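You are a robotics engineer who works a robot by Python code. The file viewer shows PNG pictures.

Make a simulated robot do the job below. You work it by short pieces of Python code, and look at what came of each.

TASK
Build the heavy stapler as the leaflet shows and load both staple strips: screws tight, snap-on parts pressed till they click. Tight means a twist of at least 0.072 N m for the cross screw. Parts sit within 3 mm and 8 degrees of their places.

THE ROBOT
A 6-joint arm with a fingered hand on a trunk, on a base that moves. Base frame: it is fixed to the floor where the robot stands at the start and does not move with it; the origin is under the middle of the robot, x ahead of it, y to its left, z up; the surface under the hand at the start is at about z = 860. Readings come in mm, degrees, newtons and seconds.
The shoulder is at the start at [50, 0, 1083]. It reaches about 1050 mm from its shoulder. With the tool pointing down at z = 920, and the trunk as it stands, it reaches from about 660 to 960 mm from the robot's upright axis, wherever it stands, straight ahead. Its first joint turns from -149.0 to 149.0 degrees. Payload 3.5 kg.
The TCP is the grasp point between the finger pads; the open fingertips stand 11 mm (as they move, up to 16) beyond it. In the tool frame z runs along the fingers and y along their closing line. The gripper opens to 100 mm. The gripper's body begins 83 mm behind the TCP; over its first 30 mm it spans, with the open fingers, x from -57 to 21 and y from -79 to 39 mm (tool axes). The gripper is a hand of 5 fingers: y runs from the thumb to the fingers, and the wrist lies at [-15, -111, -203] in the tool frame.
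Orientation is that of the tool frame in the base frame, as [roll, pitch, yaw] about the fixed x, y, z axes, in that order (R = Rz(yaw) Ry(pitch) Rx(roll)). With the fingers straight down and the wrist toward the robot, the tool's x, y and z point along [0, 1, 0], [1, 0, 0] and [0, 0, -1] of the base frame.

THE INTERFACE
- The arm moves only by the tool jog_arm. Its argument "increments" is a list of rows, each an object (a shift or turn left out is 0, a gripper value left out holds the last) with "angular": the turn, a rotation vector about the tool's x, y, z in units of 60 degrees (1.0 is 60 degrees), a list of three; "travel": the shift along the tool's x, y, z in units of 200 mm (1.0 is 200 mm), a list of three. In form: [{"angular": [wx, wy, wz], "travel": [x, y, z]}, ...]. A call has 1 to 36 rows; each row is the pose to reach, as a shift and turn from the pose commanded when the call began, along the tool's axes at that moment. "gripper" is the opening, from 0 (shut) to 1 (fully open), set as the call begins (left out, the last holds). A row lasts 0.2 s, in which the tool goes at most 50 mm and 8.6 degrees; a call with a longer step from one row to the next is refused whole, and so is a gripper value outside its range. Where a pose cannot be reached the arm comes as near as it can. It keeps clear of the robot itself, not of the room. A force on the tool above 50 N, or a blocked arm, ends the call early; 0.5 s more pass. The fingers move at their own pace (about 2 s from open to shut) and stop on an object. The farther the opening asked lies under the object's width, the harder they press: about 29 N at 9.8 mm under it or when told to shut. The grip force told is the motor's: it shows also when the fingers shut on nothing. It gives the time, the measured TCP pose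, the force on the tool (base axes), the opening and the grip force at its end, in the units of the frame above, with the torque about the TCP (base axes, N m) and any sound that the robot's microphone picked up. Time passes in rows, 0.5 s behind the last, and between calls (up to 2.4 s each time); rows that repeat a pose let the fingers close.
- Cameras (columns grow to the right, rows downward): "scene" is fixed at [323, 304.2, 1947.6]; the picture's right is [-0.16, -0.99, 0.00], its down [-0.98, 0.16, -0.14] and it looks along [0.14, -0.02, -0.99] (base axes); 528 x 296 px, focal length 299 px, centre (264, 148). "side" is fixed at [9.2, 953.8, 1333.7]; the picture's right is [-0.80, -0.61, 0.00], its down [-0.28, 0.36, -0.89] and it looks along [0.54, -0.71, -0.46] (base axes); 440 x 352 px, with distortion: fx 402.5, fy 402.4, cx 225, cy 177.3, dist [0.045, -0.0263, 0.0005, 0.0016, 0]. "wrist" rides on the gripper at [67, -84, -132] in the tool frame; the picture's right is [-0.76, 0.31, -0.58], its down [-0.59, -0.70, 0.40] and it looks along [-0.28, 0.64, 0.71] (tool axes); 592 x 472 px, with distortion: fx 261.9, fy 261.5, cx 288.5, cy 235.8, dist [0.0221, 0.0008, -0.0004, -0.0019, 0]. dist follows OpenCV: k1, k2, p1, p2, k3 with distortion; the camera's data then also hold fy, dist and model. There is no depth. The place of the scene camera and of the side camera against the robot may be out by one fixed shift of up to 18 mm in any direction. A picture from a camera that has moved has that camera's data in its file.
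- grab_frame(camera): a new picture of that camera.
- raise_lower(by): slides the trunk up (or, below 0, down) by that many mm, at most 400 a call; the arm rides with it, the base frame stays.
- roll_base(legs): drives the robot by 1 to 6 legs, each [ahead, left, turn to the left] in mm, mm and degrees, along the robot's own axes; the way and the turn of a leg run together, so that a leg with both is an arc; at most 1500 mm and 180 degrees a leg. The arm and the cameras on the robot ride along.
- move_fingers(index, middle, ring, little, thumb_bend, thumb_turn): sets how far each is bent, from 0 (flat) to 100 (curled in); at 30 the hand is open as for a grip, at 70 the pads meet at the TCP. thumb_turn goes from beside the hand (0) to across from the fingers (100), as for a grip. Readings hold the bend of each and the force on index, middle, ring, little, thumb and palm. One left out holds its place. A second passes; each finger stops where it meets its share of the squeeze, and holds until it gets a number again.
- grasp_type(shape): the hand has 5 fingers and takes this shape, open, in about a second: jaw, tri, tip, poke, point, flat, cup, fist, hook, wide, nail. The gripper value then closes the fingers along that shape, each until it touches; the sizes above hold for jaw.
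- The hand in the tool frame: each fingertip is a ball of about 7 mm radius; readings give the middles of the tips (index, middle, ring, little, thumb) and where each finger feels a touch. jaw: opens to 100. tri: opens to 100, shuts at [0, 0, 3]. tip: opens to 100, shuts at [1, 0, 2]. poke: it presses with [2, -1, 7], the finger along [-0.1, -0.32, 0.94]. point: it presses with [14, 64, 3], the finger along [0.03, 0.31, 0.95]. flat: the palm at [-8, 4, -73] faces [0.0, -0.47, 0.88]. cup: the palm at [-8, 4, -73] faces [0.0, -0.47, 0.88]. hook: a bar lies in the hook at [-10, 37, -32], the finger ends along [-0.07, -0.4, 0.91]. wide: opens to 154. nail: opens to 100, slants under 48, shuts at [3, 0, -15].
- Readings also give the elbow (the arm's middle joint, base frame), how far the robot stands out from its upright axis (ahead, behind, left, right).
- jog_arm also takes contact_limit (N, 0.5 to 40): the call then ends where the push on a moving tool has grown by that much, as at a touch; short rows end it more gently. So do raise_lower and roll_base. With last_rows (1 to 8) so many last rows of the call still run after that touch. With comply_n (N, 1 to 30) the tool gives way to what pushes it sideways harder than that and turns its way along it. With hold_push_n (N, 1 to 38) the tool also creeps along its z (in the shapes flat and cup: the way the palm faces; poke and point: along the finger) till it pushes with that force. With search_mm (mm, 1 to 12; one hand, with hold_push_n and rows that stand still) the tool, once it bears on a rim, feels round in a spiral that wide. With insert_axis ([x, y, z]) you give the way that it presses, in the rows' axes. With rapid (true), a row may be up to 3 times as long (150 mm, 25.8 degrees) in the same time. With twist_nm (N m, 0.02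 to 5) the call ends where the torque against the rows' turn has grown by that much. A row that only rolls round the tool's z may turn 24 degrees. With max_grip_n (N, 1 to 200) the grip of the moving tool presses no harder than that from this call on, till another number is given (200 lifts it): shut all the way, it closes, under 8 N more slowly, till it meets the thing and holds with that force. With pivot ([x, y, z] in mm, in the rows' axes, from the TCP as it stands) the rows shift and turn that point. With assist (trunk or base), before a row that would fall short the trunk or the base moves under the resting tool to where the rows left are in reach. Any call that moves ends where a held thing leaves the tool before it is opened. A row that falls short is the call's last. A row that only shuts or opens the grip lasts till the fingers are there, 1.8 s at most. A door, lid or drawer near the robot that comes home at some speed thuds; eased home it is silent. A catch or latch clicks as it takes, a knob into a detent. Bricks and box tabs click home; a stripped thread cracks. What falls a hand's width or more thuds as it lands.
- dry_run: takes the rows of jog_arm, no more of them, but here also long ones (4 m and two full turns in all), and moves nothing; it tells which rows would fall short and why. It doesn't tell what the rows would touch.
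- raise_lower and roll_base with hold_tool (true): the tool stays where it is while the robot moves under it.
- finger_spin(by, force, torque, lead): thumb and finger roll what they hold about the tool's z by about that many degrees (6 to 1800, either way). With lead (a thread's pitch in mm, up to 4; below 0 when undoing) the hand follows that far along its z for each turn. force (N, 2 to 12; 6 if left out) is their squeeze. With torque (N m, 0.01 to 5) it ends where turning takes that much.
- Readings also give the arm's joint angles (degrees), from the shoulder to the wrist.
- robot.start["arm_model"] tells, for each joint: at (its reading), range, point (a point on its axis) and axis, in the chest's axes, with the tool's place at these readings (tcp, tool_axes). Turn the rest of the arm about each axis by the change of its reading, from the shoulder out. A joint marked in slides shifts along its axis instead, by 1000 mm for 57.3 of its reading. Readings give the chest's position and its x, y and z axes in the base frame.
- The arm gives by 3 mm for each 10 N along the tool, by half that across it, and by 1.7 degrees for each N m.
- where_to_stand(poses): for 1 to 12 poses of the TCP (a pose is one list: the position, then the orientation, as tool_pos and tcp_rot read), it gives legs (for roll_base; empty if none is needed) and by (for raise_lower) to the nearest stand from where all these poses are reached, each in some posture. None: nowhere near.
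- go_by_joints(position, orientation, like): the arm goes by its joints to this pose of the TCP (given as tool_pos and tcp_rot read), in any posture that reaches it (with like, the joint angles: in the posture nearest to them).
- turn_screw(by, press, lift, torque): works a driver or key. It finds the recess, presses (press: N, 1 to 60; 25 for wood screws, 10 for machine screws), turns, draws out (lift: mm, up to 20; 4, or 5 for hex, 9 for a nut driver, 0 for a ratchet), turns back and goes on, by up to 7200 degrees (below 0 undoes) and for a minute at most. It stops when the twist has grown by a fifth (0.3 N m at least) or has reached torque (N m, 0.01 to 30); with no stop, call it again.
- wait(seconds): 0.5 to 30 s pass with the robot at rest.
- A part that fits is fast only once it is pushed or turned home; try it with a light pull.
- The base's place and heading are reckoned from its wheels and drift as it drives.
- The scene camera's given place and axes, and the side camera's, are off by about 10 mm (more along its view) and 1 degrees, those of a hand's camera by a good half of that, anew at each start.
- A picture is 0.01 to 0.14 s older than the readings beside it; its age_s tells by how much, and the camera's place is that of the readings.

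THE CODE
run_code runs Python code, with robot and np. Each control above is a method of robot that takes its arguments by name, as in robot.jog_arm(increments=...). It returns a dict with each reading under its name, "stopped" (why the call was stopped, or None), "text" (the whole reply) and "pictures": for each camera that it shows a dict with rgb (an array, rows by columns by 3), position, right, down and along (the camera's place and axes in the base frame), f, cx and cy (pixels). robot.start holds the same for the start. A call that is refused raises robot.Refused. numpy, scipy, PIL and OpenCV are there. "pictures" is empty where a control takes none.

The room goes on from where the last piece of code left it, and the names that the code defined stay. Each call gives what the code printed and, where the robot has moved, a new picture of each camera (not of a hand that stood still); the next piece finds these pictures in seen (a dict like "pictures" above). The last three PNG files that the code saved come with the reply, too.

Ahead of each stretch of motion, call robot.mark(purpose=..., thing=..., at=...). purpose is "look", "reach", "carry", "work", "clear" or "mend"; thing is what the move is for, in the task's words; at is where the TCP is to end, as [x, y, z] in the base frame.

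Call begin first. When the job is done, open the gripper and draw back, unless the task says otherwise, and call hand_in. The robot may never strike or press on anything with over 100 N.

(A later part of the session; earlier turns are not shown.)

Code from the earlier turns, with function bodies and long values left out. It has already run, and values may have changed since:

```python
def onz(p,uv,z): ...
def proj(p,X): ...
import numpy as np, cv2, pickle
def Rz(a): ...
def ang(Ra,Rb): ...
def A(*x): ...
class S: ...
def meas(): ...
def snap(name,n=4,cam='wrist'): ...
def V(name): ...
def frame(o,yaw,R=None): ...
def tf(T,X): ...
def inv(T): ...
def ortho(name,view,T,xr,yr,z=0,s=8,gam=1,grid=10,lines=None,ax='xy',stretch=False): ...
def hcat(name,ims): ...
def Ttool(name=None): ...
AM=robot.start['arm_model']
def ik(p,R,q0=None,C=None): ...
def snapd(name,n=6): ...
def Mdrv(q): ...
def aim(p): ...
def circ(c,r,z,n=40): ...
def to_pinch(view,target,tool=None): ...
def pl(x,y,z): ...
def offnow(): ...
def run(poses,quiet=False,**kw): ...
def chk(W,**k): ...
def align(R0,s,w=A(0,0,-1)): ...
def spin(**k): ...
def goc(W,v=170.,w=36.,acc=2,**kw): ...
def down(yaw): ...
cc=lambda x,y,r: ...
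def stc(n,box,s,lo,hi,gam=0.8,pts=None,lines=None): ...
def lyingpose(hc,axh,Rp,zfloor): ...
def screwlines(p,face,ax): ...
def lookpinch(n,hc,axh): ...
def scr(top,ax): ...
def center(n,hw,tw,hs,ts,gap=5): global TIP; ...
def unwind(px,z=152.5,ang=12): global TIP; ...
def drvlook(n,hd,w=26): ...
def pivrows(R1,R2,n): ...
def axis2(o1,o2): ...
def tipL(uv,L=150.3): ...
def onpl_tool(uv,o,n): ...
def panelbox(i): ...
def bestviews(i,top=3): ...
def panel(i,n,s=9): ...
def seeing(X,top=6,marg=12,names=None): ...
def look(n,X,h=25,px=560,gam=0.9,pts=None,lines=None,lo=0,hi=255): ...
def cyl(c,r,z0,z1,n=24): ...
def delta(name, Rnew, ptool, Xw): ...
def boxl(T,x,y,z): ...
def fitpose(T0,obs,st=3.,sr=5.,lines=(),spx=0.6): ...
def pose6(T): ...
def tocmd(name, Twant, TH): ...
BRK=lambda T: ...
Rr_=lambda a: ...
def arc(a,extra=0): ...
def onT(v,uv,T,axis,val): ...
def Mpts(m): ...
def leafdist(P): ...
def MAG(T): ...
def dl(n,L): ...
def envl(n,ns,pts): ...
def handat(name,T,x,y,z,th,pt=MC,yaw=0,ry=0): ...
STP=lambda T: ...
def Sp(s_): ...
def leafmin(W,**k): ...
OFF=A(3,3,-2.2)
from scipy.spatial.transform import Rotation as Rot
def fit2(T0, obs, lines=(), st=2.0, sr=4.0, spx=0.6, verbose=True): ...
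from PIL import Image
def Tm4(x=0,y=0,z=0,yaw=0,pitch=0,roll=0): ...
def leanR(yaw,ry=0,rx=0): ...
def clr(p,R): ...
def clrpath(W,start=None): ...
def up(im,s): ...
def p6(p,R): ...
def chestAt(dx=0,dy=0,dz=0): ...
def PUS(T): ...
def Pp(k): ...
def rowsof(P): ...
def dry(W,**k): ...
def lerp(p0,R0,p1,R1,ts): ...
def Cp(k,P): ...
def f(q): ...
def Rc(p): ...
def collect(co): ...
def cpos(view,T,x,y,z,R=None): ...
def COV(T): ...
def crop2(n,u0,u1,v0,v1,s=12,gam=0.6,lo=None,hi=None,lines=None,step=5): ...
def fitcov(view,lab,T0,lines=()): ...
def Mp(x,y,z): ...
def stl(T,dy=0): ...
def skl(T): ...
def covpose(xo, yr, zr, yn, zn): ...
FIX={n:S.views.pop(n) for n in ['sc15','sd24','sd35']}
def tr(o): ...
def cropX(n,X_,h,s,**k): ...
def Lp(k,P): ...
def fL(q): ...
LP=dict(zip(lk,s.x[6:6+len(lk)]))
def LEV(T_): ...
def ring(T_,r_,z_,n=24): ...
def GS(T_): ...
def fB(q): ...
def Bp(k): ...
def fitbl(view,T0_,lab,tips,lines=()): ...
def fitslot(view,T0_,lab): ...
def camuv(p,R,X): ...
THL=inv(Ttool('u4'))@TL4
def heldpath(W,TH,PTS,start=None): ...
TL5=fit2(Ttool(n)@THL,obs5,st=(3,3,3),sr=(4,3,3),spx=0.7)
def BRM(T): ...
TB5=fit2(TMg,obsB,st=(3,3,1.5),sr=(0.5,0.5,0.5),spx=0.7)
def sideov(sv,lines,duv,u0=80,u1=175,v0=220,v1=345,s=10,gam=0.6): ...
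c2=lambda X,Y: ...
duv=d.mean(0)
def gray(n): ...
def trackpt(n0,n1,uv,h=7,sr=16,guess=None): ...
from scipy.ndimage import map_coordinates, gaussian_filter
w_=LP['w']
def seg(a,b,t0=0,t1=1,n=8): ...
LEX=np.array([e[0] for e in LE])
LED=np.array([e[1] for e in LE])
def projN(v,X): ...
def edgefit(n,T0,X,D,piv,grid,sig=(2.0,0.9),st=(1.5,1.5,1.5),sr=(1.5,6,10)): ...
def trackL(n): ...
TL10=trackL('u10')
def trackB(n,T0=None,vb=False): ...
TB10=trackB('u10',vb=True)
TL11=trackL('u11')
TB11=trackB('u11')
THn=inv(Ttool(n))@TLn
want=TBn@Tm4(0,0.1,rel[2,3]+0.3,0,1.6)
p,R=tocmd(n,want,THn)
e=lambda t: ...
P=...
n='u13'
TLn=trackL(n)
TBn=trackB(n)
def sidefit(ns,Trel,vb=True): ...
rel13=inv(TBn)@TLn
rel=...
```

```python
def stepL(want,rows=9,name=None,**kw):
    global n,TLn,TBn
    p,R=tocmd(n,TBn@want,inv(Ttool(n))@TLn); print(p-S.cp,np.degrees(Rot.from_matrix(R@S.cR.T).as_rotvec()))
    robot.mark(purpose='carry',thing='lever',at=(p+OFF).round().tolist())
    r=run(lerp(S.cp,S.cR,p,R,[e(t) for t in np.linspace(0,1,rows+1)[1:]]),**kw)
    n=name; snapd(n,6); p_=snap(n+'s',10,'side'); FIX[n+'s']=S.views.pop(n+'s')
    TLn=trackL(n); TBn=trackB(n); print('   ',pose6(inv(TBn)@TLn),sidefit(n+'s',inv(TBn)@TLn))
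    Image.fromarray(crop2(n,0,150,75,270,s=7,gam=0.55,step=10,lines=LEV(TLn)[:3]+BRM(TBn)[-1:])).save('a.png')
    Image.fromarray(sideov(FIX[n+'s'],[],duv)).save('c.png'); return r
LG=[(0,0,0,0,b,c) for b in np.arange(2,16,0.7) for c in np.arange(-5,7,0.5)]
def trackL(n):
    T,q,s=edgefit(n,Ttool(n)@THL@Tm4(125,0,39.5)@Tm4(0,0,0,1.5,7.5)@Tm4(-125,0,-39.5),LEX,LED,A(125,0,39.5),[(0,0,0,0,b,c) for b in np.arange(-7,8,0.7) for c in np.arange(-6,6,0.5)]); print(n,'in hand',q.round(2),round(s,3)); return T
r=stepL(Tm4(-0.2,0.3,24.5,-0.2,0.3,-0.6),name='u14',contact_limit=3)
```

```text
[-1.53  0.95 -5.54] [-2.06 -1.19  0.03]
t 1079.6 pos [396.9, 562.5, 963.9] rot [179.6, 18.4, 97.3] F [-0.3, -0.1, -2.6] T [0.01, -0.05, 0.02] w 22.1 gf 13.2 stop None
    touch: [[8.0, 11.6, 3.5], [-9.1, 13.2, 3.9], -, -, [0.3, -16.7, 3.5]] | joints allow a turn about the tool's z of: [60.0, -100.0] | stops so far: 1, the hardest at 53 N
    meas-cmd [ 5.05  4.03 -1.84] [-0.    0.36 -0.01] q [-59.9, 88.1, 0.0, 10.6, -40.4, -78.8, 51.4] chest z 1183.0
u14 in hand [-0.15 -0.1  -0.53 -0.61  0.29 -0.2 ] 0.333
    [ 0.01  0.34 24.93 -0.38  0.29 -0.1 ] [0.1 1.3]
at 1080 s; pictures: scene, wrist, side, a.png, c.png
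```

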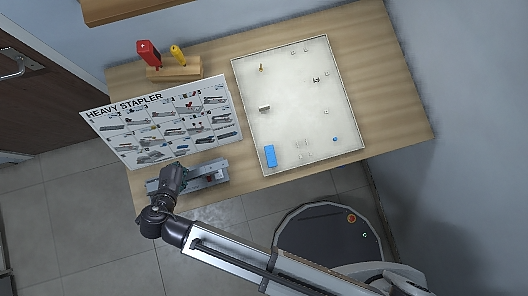

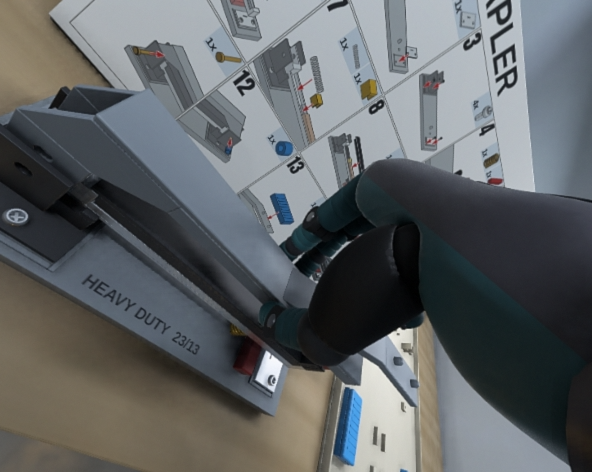

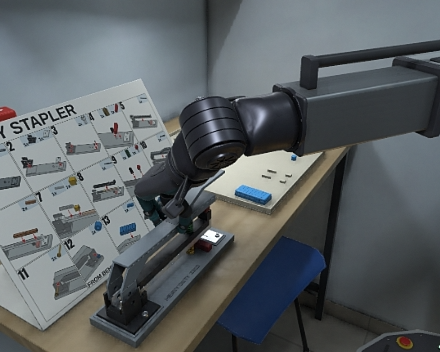

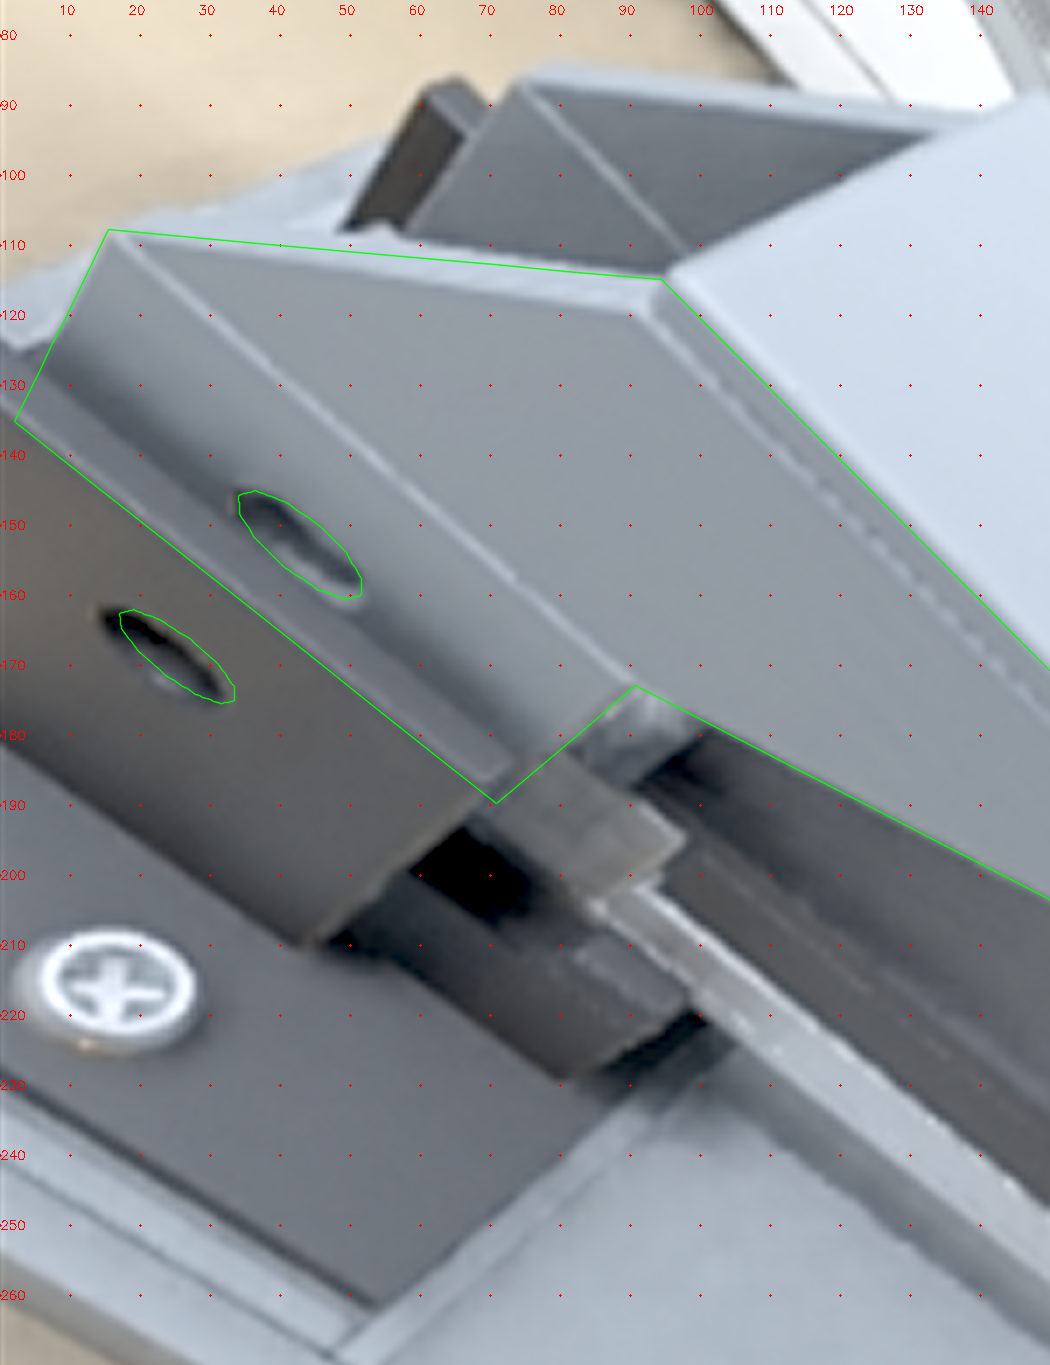

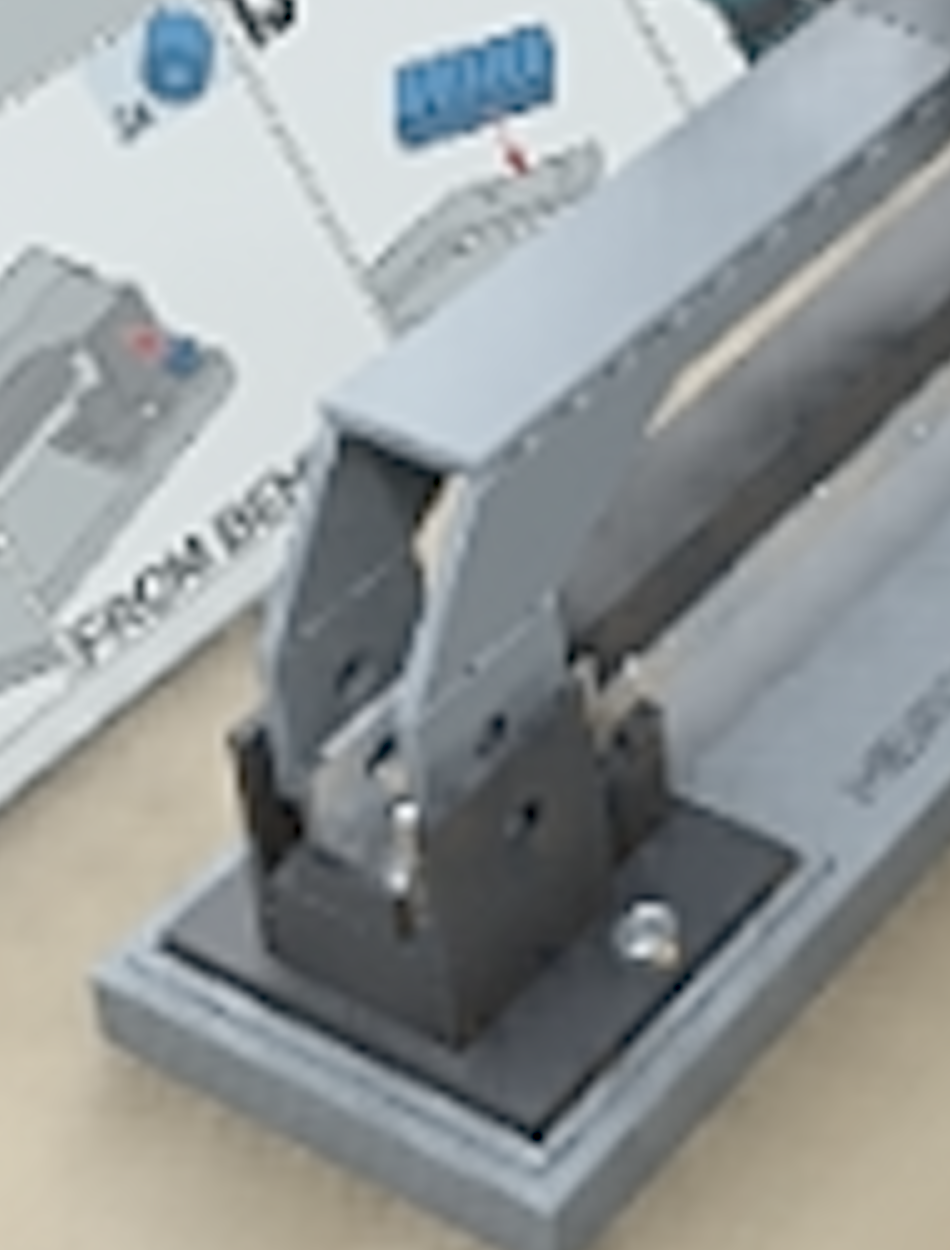

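```python
a=ortho(None,n,TBn,(-22,22),(0,36),z=-18.7,s=16,gam=0.6,grid=5,ax='xz',stretch=True)
b=ortho(None,n,TBn,(-22,22),(10,46),z=-14.1,s=16,gam=1.0,grid=5,ax='xz',stretch=True)
hcat('a.png',[a,b])
```

```text
at 1080 s; pictures: a.png
```

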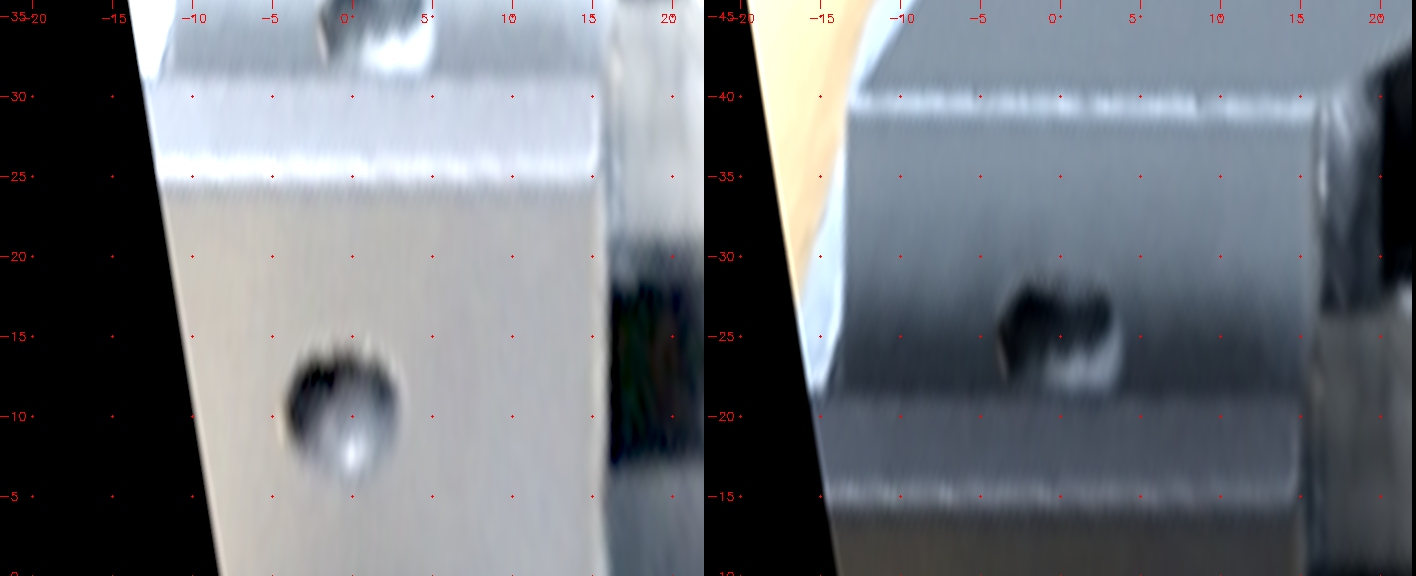

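```python
r=stepL(Tm4(-0.5,0.1,10.3,-0.05,0.2,-0.3),rows=10,name='u15',contact_limit=3)
a=ortho(None,n,TBn,(-22,22),(0,36),z=-18.7,s=16,gam=0.6,grid=5,ax='xz',stretch=True)
b=ortho(None,n,TBn,(-22,22),(10,46),z=-14.3,s=16,gam=1.0,grid=5,ax='xz',stretch=True)
hcat('b.png',[a,b])
```

```text
[ -0.26   0.6  -14.43] [-0.07 -0.09  0.05]
t 1082.4 pos [395.4, 562.6, 951.7] rot [179.5, 18.4, 97.2] F [0.0, 0.1, -0.7] T [0.03, -0.07, 0.03] w 23.0 gf 13.6 stop stopped in row 10: the force on the tool changed by as much as was asked; the commanded pose now lies on the row's line, as far along as the tool got
    touch: [[8.4, 12.0, 4.6], [-9.0, 11.8, 3.2], -, -, [-0.9, -17.0, 2.5]] | joints allow a turn about the tool's z of: [60.0, -110.0] | stops so far: 1, the hardest at 53 N | stopped in row 10: the force on the tool changed by as much as was asked; the commanded pose now lies on the row's line, as far along as the tool got
    meas-cmd [ 3.   3.  -2.2] [ 0.08  0.35 -0.13] q [-60.0, 87.1, 0.0, 10.6, -40.6, -78.1, 52.2] chest z 1183.0
u15 in hand [-0.02 -0.41 -0.37 -0.29  0.17 -0.1 ] 0.376
    [-0.83 -0.85 13.05  0.    0.2  -0.03] [0.  1.7]
at 1082 s; pictures: scene, wrist, side, a.png, c.png, b.png
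```

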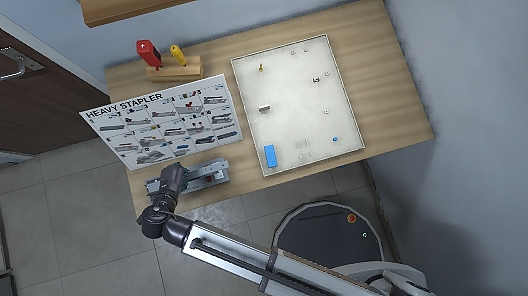

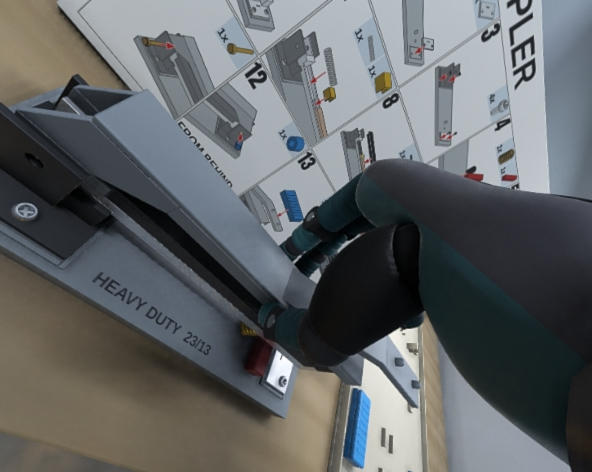

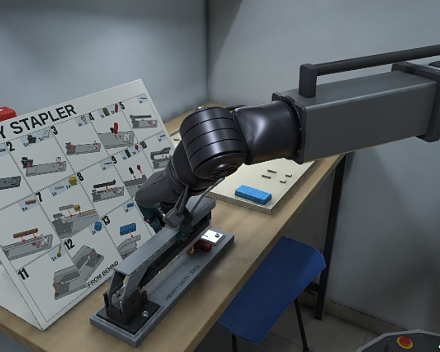

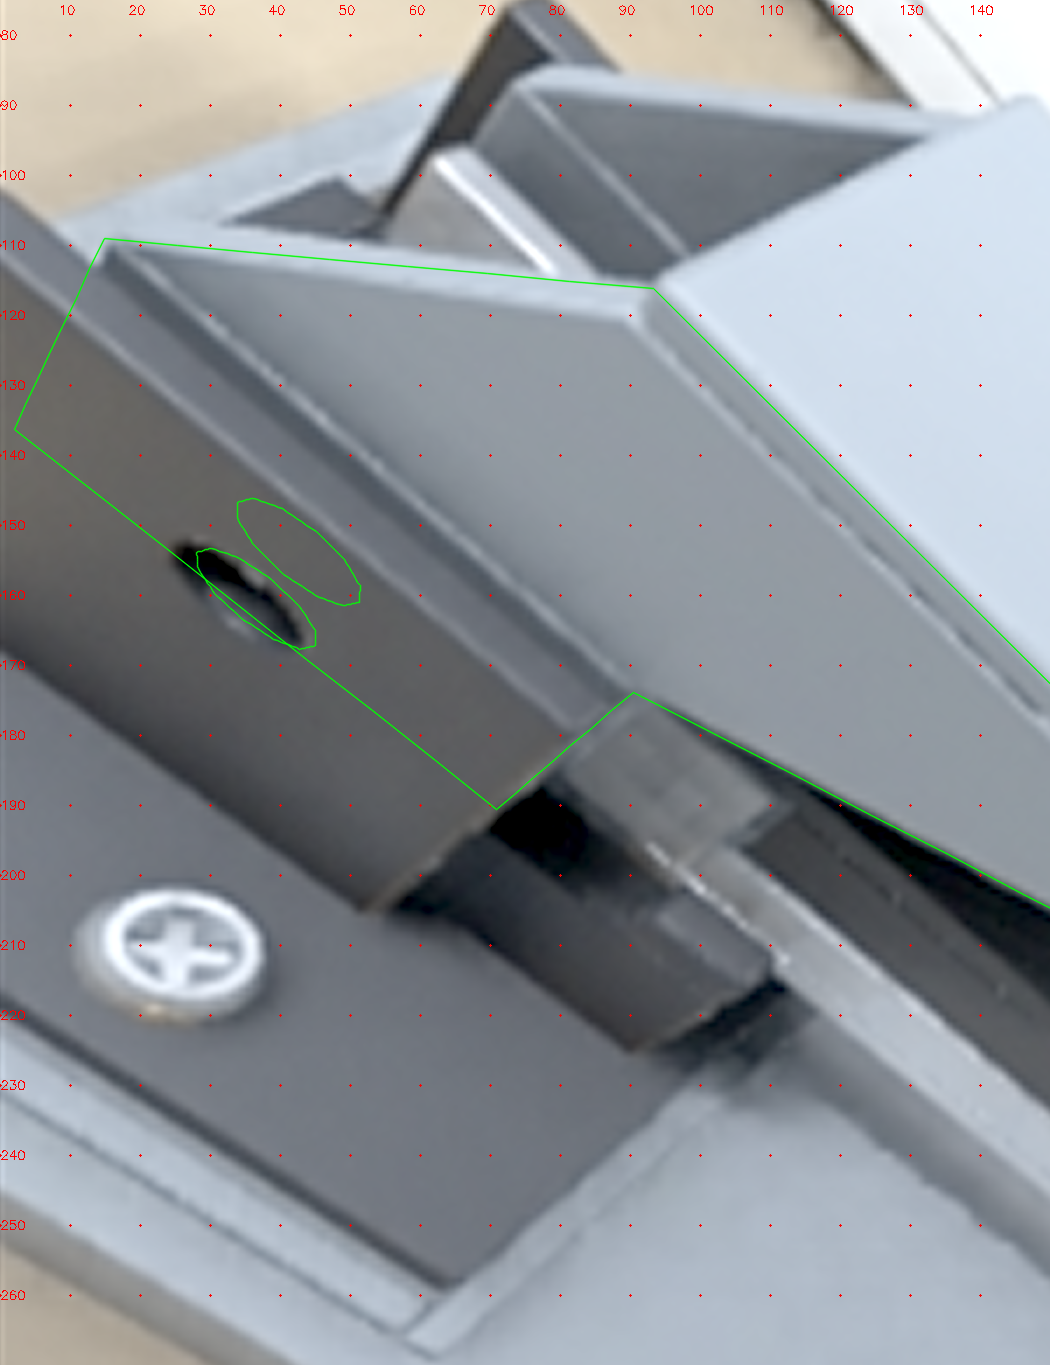

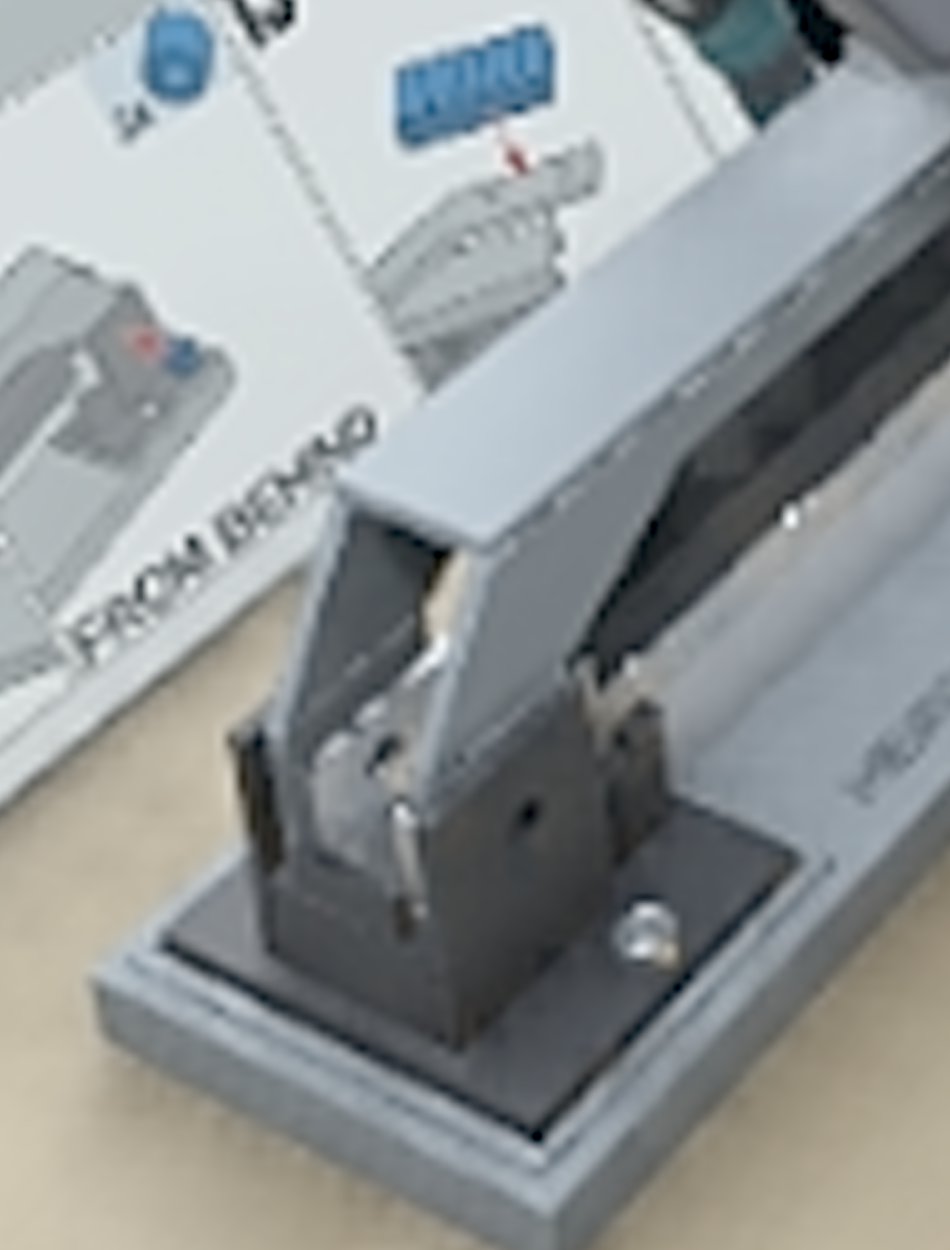

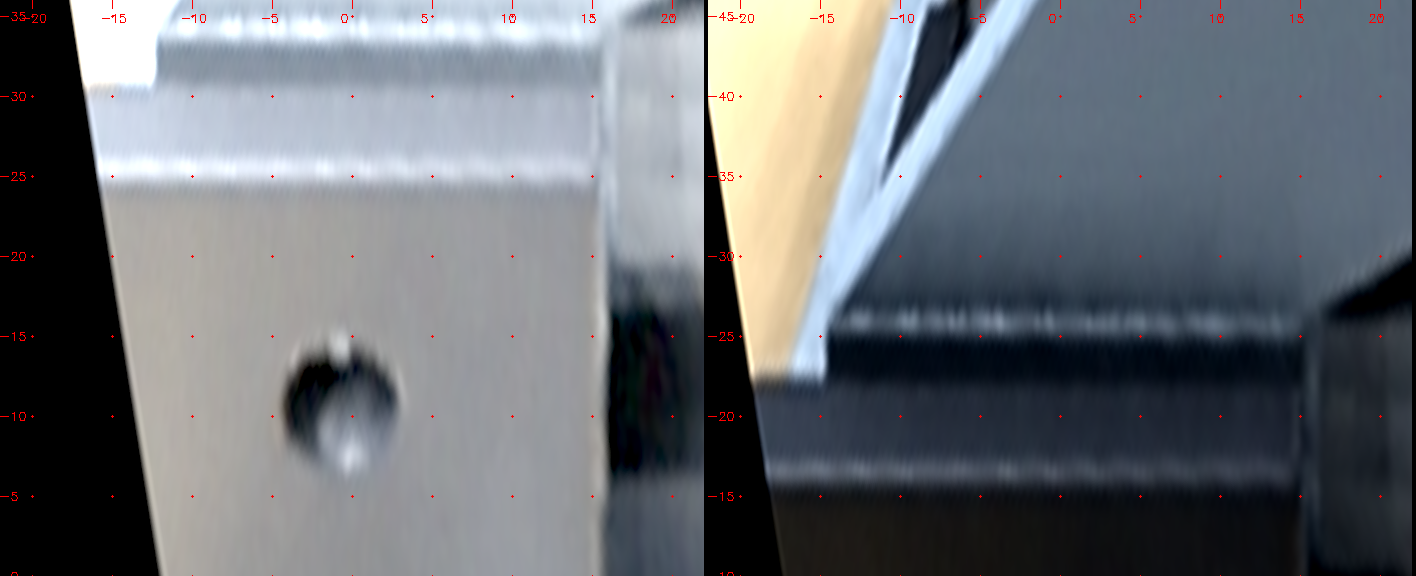

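```python
robot.mark(purpose='clear',thing='lever',at=[395,562,995])
S.cR=meas()[1] if ang(S.cR,meas()[1])>0.8 else S.cR
r=run([(S.cp,S.cR)],gripper=0.42)
n='u16'; snapd(n,8); p_=snap(n+'s',10,'side'); FIX[n+'s']=S.views.pop(n+'s')
TLn=trackL(n); TBn=trackB(n); print('   ',pose6(inv(TBn)@TLn),sidefit(n+'s',inv(TBn)@TLn))
a=ortho(None,n,TBn,(-22,22),(0,36),z=-18.7,s=16,gam=0.6,grid=5,ax='xz',stretch=True)
b=ortho(None,n,TBn,(-22,22),(10,46),z=-14.3,s=16,gam=1.0,grid=5,ax='xz',stretch=True)
hcat('b.png',[a,b])
Image.fromarray(sideov(FIX[n+'s'],[],duv,u0=80,u1=240,v0=170,v1=345,s=7)).save('c.png')
```

```text
t 1084.1 pos [395.3, 562.5, 951.9] rot [179.5, 18.4, 97.2] F [-0.2, 0.1, 0.0] T [0.0, 0.02, -0.01] w 42.4 gf 0.0 stop None
    mean force: [0.02, 0.1, -0.16] | joints allow a turn about the tool's z of: [60.0, -110.0] | stops so far: 1, the hardest at 53 N
    meas-cmd [ 2.9  2.9 -2. ] [ 0.08  0.35 -0.13] q [-60.0, 87.1, 0.0, 10.7, -40.6, -78.2, 52.1] chest z 1183.0
u16 in hand [-0.12 -0.44 -0.61  0.18  0.11  0.06] 0.381
    [-0.81 -0.97 12.87  0.46  0.11  0.17] [-0.1  1.8]
at 1084 s; pictures: scene, wrist, side, b.png, c.png
```

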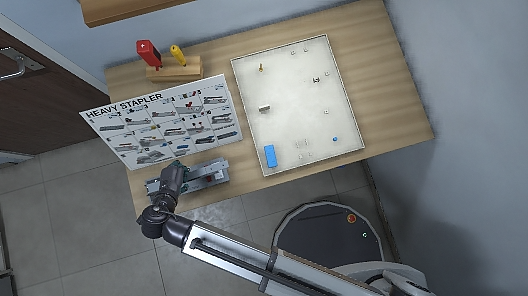

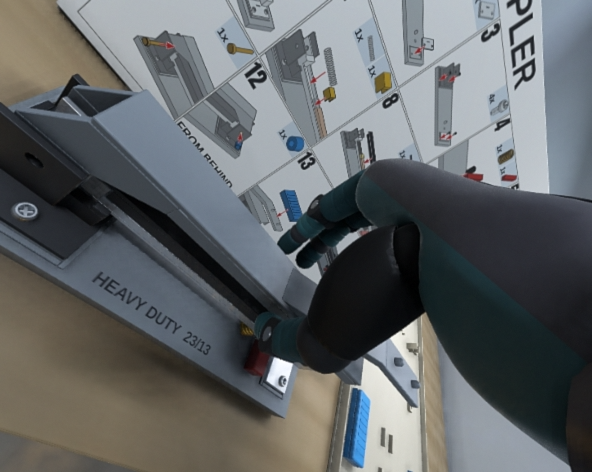

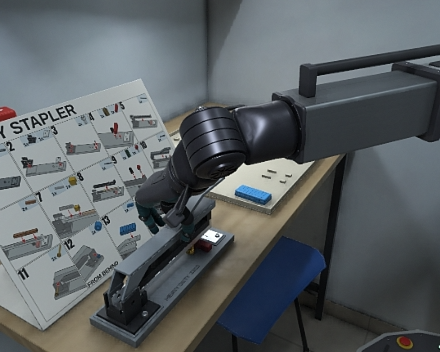

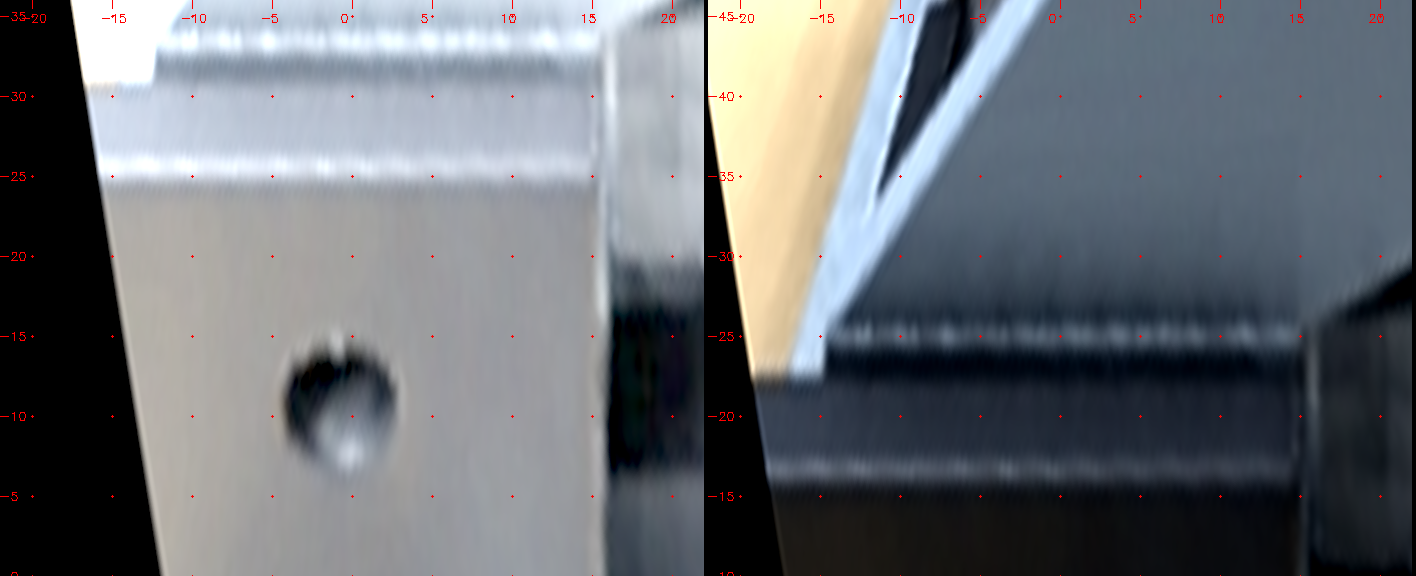

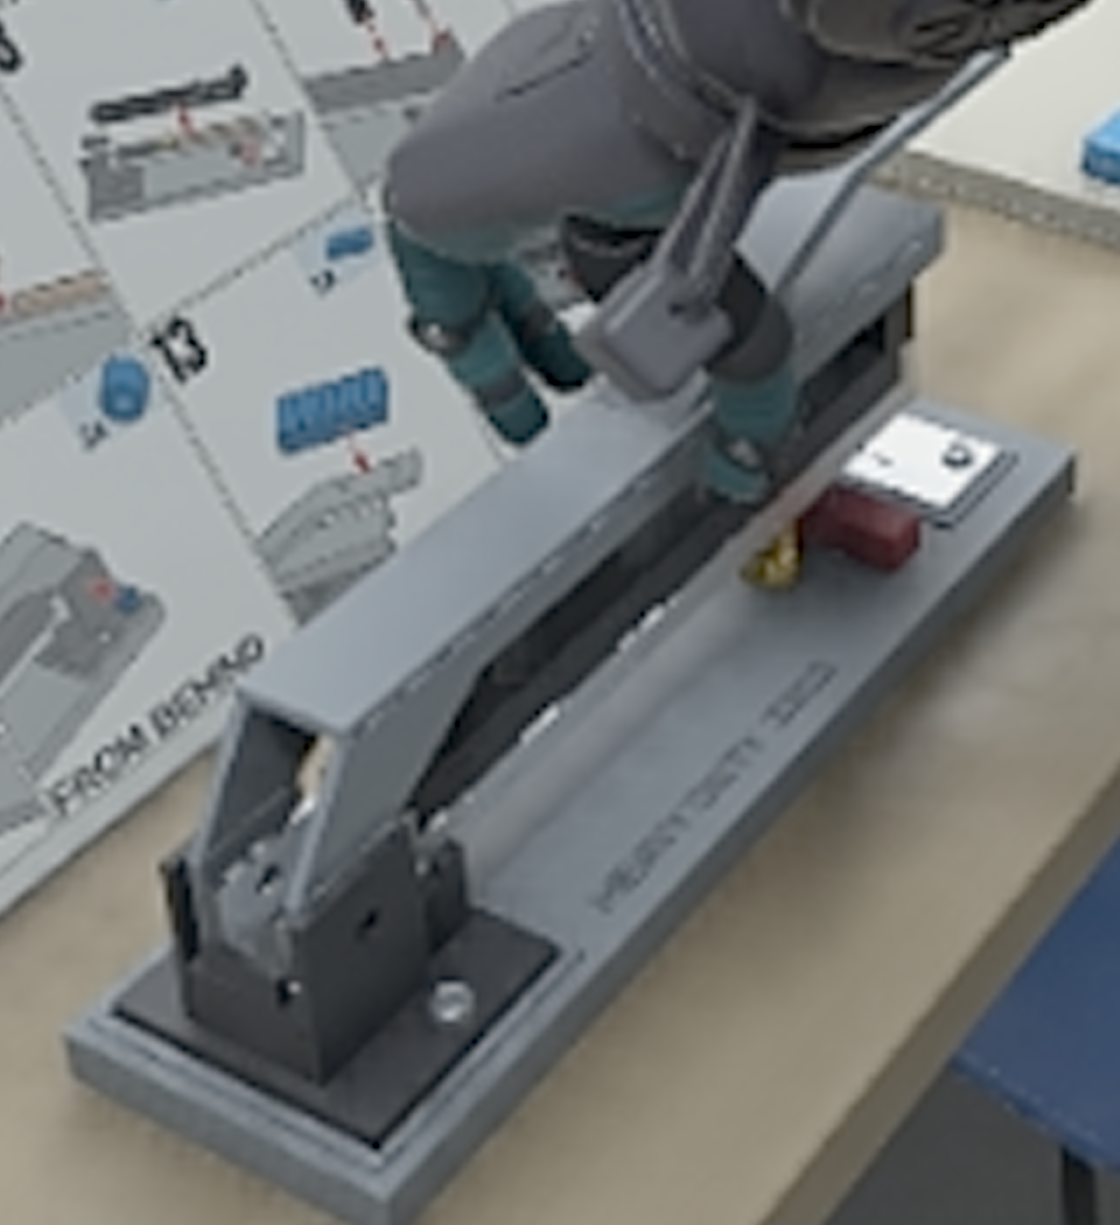

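```python
TLs=TLn.copy(); TBs=TBn.copy(); print(pose6(TLs),pose6(TBs))
Xp=A(760,246,890)
c=seeing(Xp); print(c[-14:] if c is not None else None)
ims=[]
for nn in ['s1','s2','s4','s6']:
    u=proj(V(nn),Xp); print(nn,u,np.linalg.norm(V(nn)['position']-Xp))
    ims.append(cropX(nn,Xp,50,7,gam=0.9,step=10))
hcat('a.png',ims[:2]); hcat('b.png',ims[2:])
```

```text
[377.2  685.45 909.95   0.51   0.35 -82.08] [378.27 684.83 897.08   0.05   0.23 -82.25]
[(97, 's4', [-0.14, 0.47, -0.87]), (97, 's5', [-0.14, 0.47, -0.87]), (100, 's3', [-0.13, 0.44, -0.89]), (109, 's2', [-0.11, 0.4, -0.91]), (117, 's6', [-0.11, 0.37, -0.92]), (207, 'e9', [0.16, 0.29, -0.94])]
s1 [231.61 351.99] 235.88336531878795
s2 [141.47 277.17] 125.47049747528628
s4 [171.21 269.04] 107.0384172505437
s6 [132.6  277.38] 137.46152638899662
at 1084 s; pictures: a.png, b.png
```

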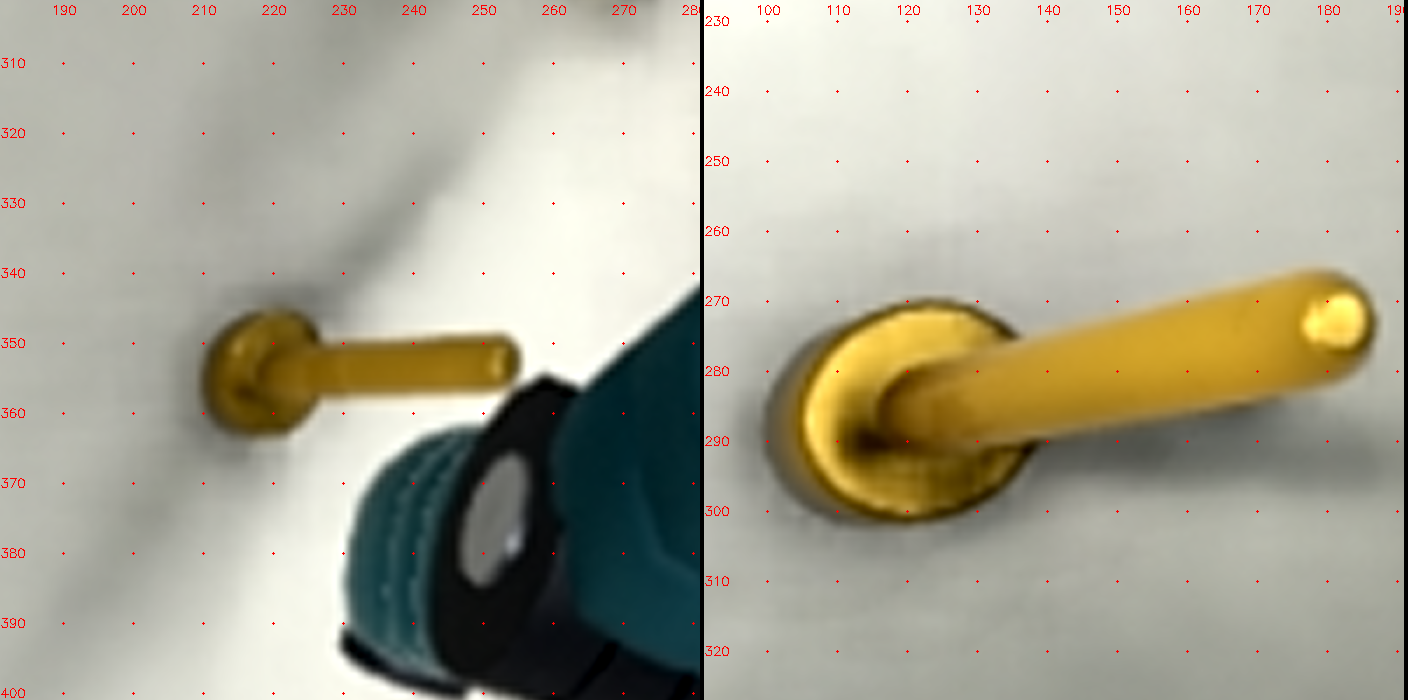

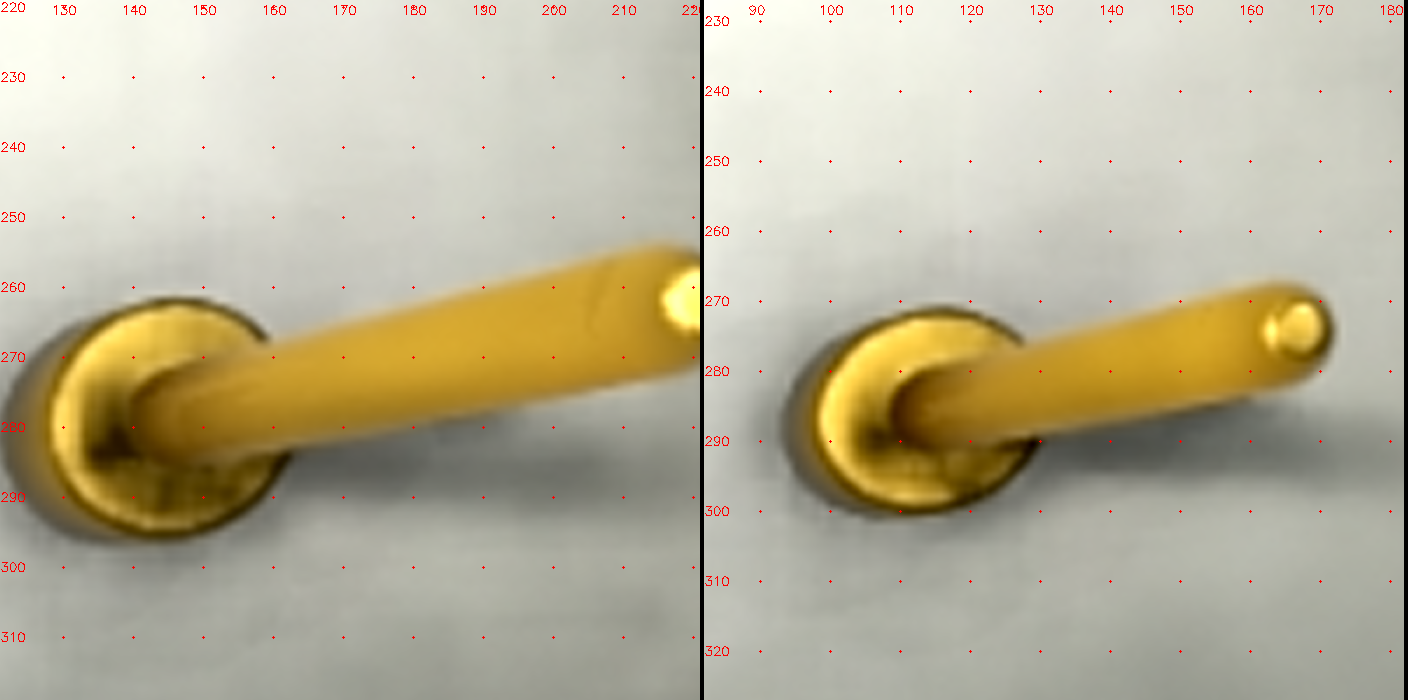

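```python
tipP=tr([('s1',(252.3,352.7)),('s2',(181.3,272.8)),('s4',(220.5,261.7)),('s6',(167,274))]); print(tipP)
hP=tr([('s1',(219,354.3)),('s2',(121.7,285.7)),('s4',(145.5,278.7)),('s6',(114.2,285.8))]); print(hP)
def PINL(T,rh=7,hh=6,rs=2.75,L=52,rt=1.3,lc=3):
    return [ring(T,rh,0),ring(T,rh,hh),ring(T,rs,hh),ring(T,rs,L-lc),ring(T,rt,L)]
for nn,uv in [('s2',(121.7,285.7)),('s4',(145.5,278.7)),('s6',(114.2,285.8))]: print(onz(V(nn),uv,871.4))
T_=frame(A(760.3,246.3,865.4),0,np.eye(3))
```

```text
(array([761.38, 246.48, 917.58]), [array([ 1.1, -0.8]), array([-1.7, -0.1]), array([-0.3,  0.7]), array([-0.9, -0.7])])
(array([761.59, 246.4 , 869.15]), [array([ 0.8, -0.8]), array([-1.3, -0. ]), array([-0.6,  0.6]), array([-0.4, -0.5])])
[761.8  246.07 871.4 ]
[761.61 245.61 871.4 ]
[762.03 245.79 871.4 ]
at 1084 s; pictures: none, as the robot has not moved
```

```python
ims=[]
for nn,ut,uh in [('s2',(181.3,272.8),(121.7,285.7)),('s4',(220.5,261.7),(145.5,278.7))]:
    t_=onz(V(nn),ut,917.5); h_=onz(V(nn),uh,871.4); print(t_,h_)
    T_=frame(A(h_[0],h_[1],865.4),0,np.eye(3))
    ims.append(cropX(nn,A(761,246,893),58,6.8,gam=0.9,step=1000,lines=PINL(T_)))
hcat('a.png',ims)
```

```text
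[761.38 247.17 917.5 ] [761.8  246.07 871.4 ]
[761.14 246.66 917.5 ] [761.61 245.61 871.4 ]
at 1084 s; pictures: a.png
```

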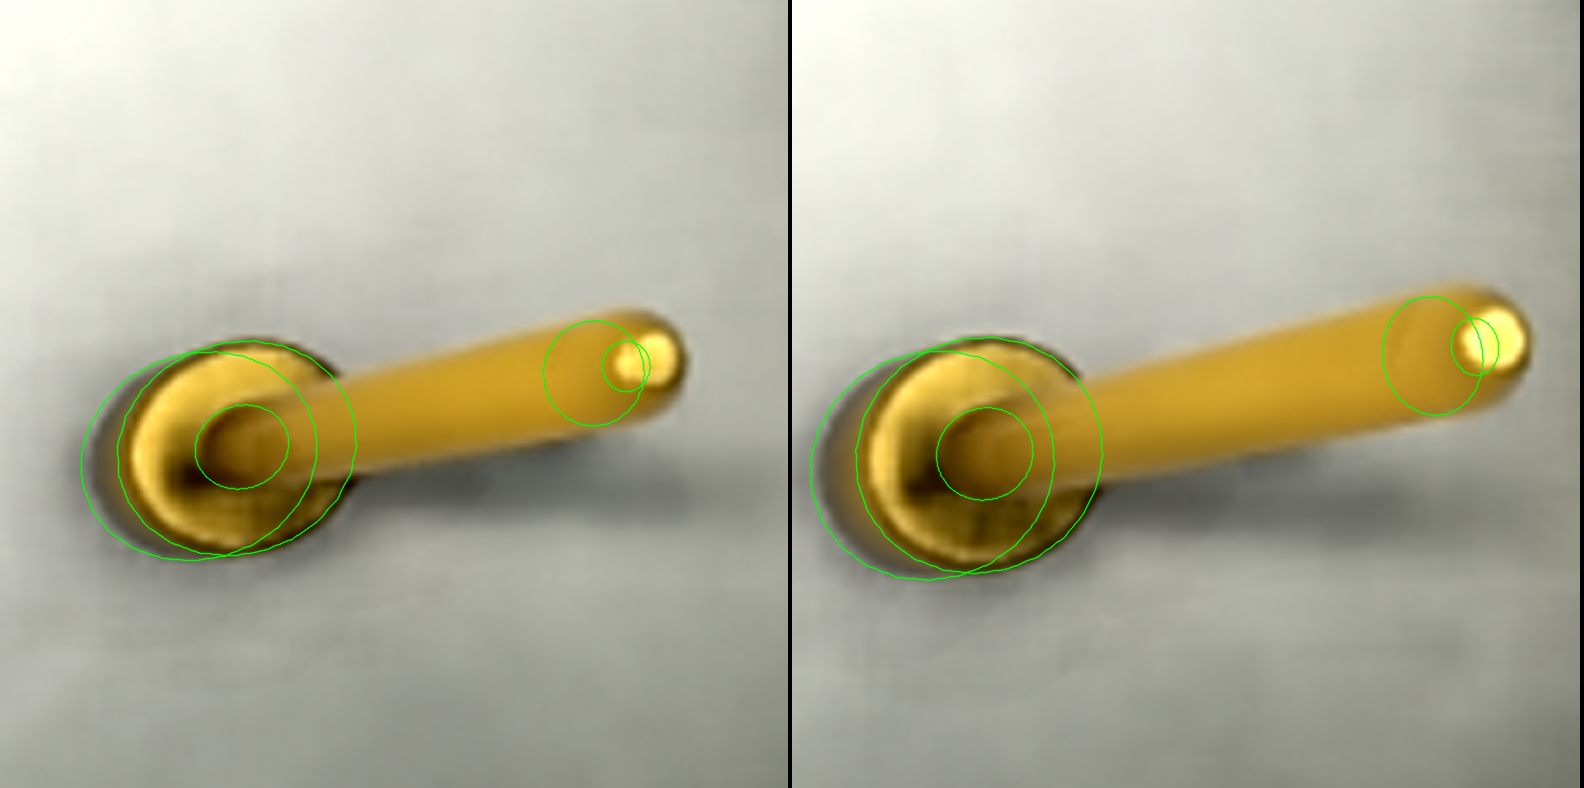

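```python
print(np.array(AM['range']).round(1).tolist()); print(S.last['stands out'],S.last['robot x, y, heading'],S.last['trunk travel left (down, up)'])
def Rpin(lam,phi,T=None):
    T=TBs if T is None else T
    R0=T[:3,:3]@Rot.from_euler('y',phi,degrees=True).as_matrix()@Rz(90).T@np.eye(3)
    # tool axes in the stapler frame for phi=0: x=(0,cos,sin), z=(0,sin,-cos)
    c,s=np.cos(np.radians(lam)),np.sin(np.radians(lam)); x=A(0,c,s); z=A(0,s,-c); y=np.cross(z,x)
    return T[:3,:3]@Rot.from_euler('y',phi,degrees=True).as_matrix()@np.c_[x,y,z]
print(Rpin(40,0).round(2), leanR(-82,40).round(2))
```

```text
[[-147.0, 147.0], [38.0, 138.0], [0.0, 0.0], [0.0, 19.0], [-164.0, 164.0], [-115.0, 115.0], [-172.0, 172.0]]
[560.0, 322.0, 662.0, 310.0] [-103.9, 16.6, 0.2] [-678.0, 32.0]
[[ 0.76  0.13  0.64]
 [ 0.1  -0.99  0.09]
 [ 0.64 -0.   -0.77]] [[ 0.76  0.14  0.64]
 [ 0.11 -0.99  0.09]
 [ 0.64  0.   -0.77]]
at 1084 s; pictures: none, as the robot has not moved
```

```python
qn=ik(A(640,150,880),leanR(0,40)); print('tray',qn.round(0))
def scanq(p,R,C,q0=qn,p0=A(640,150,960),R0=leanR(0,40)):
    q=q0.copy()
    for pp,RR in lerp(p0,R0,p,R,np.linspace(0.1,1,6)): q=ik(pp,RR,q,C)
    return q
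pins=tf(TBs,A(-0.6,-68,11))
for dy in (0,200,400):
    print('dy',dy); C=chestAt(0,dy,0)
    for lam in (25,40,55):
        row=[]
        for phi in (-60,-40,-20,0,20,40):
            R=Rpin(lam,phi); q=scanq(pins,R,C); w=pins+R@A(-15,-111,-203)
            row.append('%d:(%.1f %d %d %d)'%(phi,q[3],q[4],q[5],q[6]))
        print('  lam',lam,' '.join(row))
print(Rpin(40,-40).round(2))
```

```text
tray [  1.  75.   0.   7.  50. -43. -16.]
dy 0
  lam 25 -60:(25.5 -83 -137 118) -40:(23.9 -63 -130 136) -20:(21.4 -48 -120 150) 0:(18.2 -36 -107 158) 20:(14.6 -26 -91 164) 40:(11.0 -17 -73 167)
  lam 40 -60:(23.6 -90 -128 124) -40:(22.3 -72 -124 142) -20:(20.2 -58 -115 157) 0:(17.5 -46 -103 168) 20:(14.3 -37 -89 177) 40:(11.0 -30 -72 185)
  lam 55 -60:(21.6 -97 -120 131) -40:(20.8 -81 -118 149) -20:(19.4 -68 -111 165) 0:(17.2 -57 -102 178) 20:(14.6 -49 -90 190) 40:(11.9 -43 -75 201)
dy 200
  lam 25 -60:(15.3 -81 -132 124) -40:(13.4 -64 -125 138) -20:(10.8 -49 -114 148) 0:(7.6 -38 -102 155) 20:(4.2 -27 -86 158) 40:(1.0 -15 -69 158)
  lam 40 -60:(13.3 -87 -124 131) -40:(11.8 -72 -119 145) -20:(9.6 -59 -110 157) 0:(6.8 -48 -98 167) 20:(3.7 -38 -83 174) 40:(0.6 -29 -66 179)
  lam 55 -60:(11.5 84 117 -41) -40:(10.5 98 113 -25) -20:(8.8 111 106 -11) 0:(6.5 -58 -96 180) 20:(4.0 -50 -83 190) 40:(1.3 -44 -68 199)
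dy 400
  lam 25 -60:(5.8 99 124 -48) -40:(3.5 -65 -116 140) -20:(0.8 -52 -105 146) 0:(-2.2 -40 -92 149) 20:(-5.1 -27 -77 147) 40:(-7.5 -10 -61 140)
  lam 40 -60:(4.0 93 117 -39) -40:(2.0 -73 -110 150) -20:(-0.5 -61 -99 159) 0:(-3.2 -50 -87 165) 20:(-6.0 -40 -71 167) 40:(-8.5 -26 -53 165)
  lam 55 -60:(2.4 265 -111 -209) -40:(0.9 98 105 -17) -20:(-1.1 108 96 -6) 0:(-3.4 118 85 2) 20:(-5.9 -53 -71 189) 40:(-8.3 -46 -53 194)
[[ 0.7   0.1   0.7 ]
 [ 0.51 -0.76 -0.4 ]
 [ 0.49  0.64 -0.59]]
at 1084 s; pictures: none, as the robot has not moved
```

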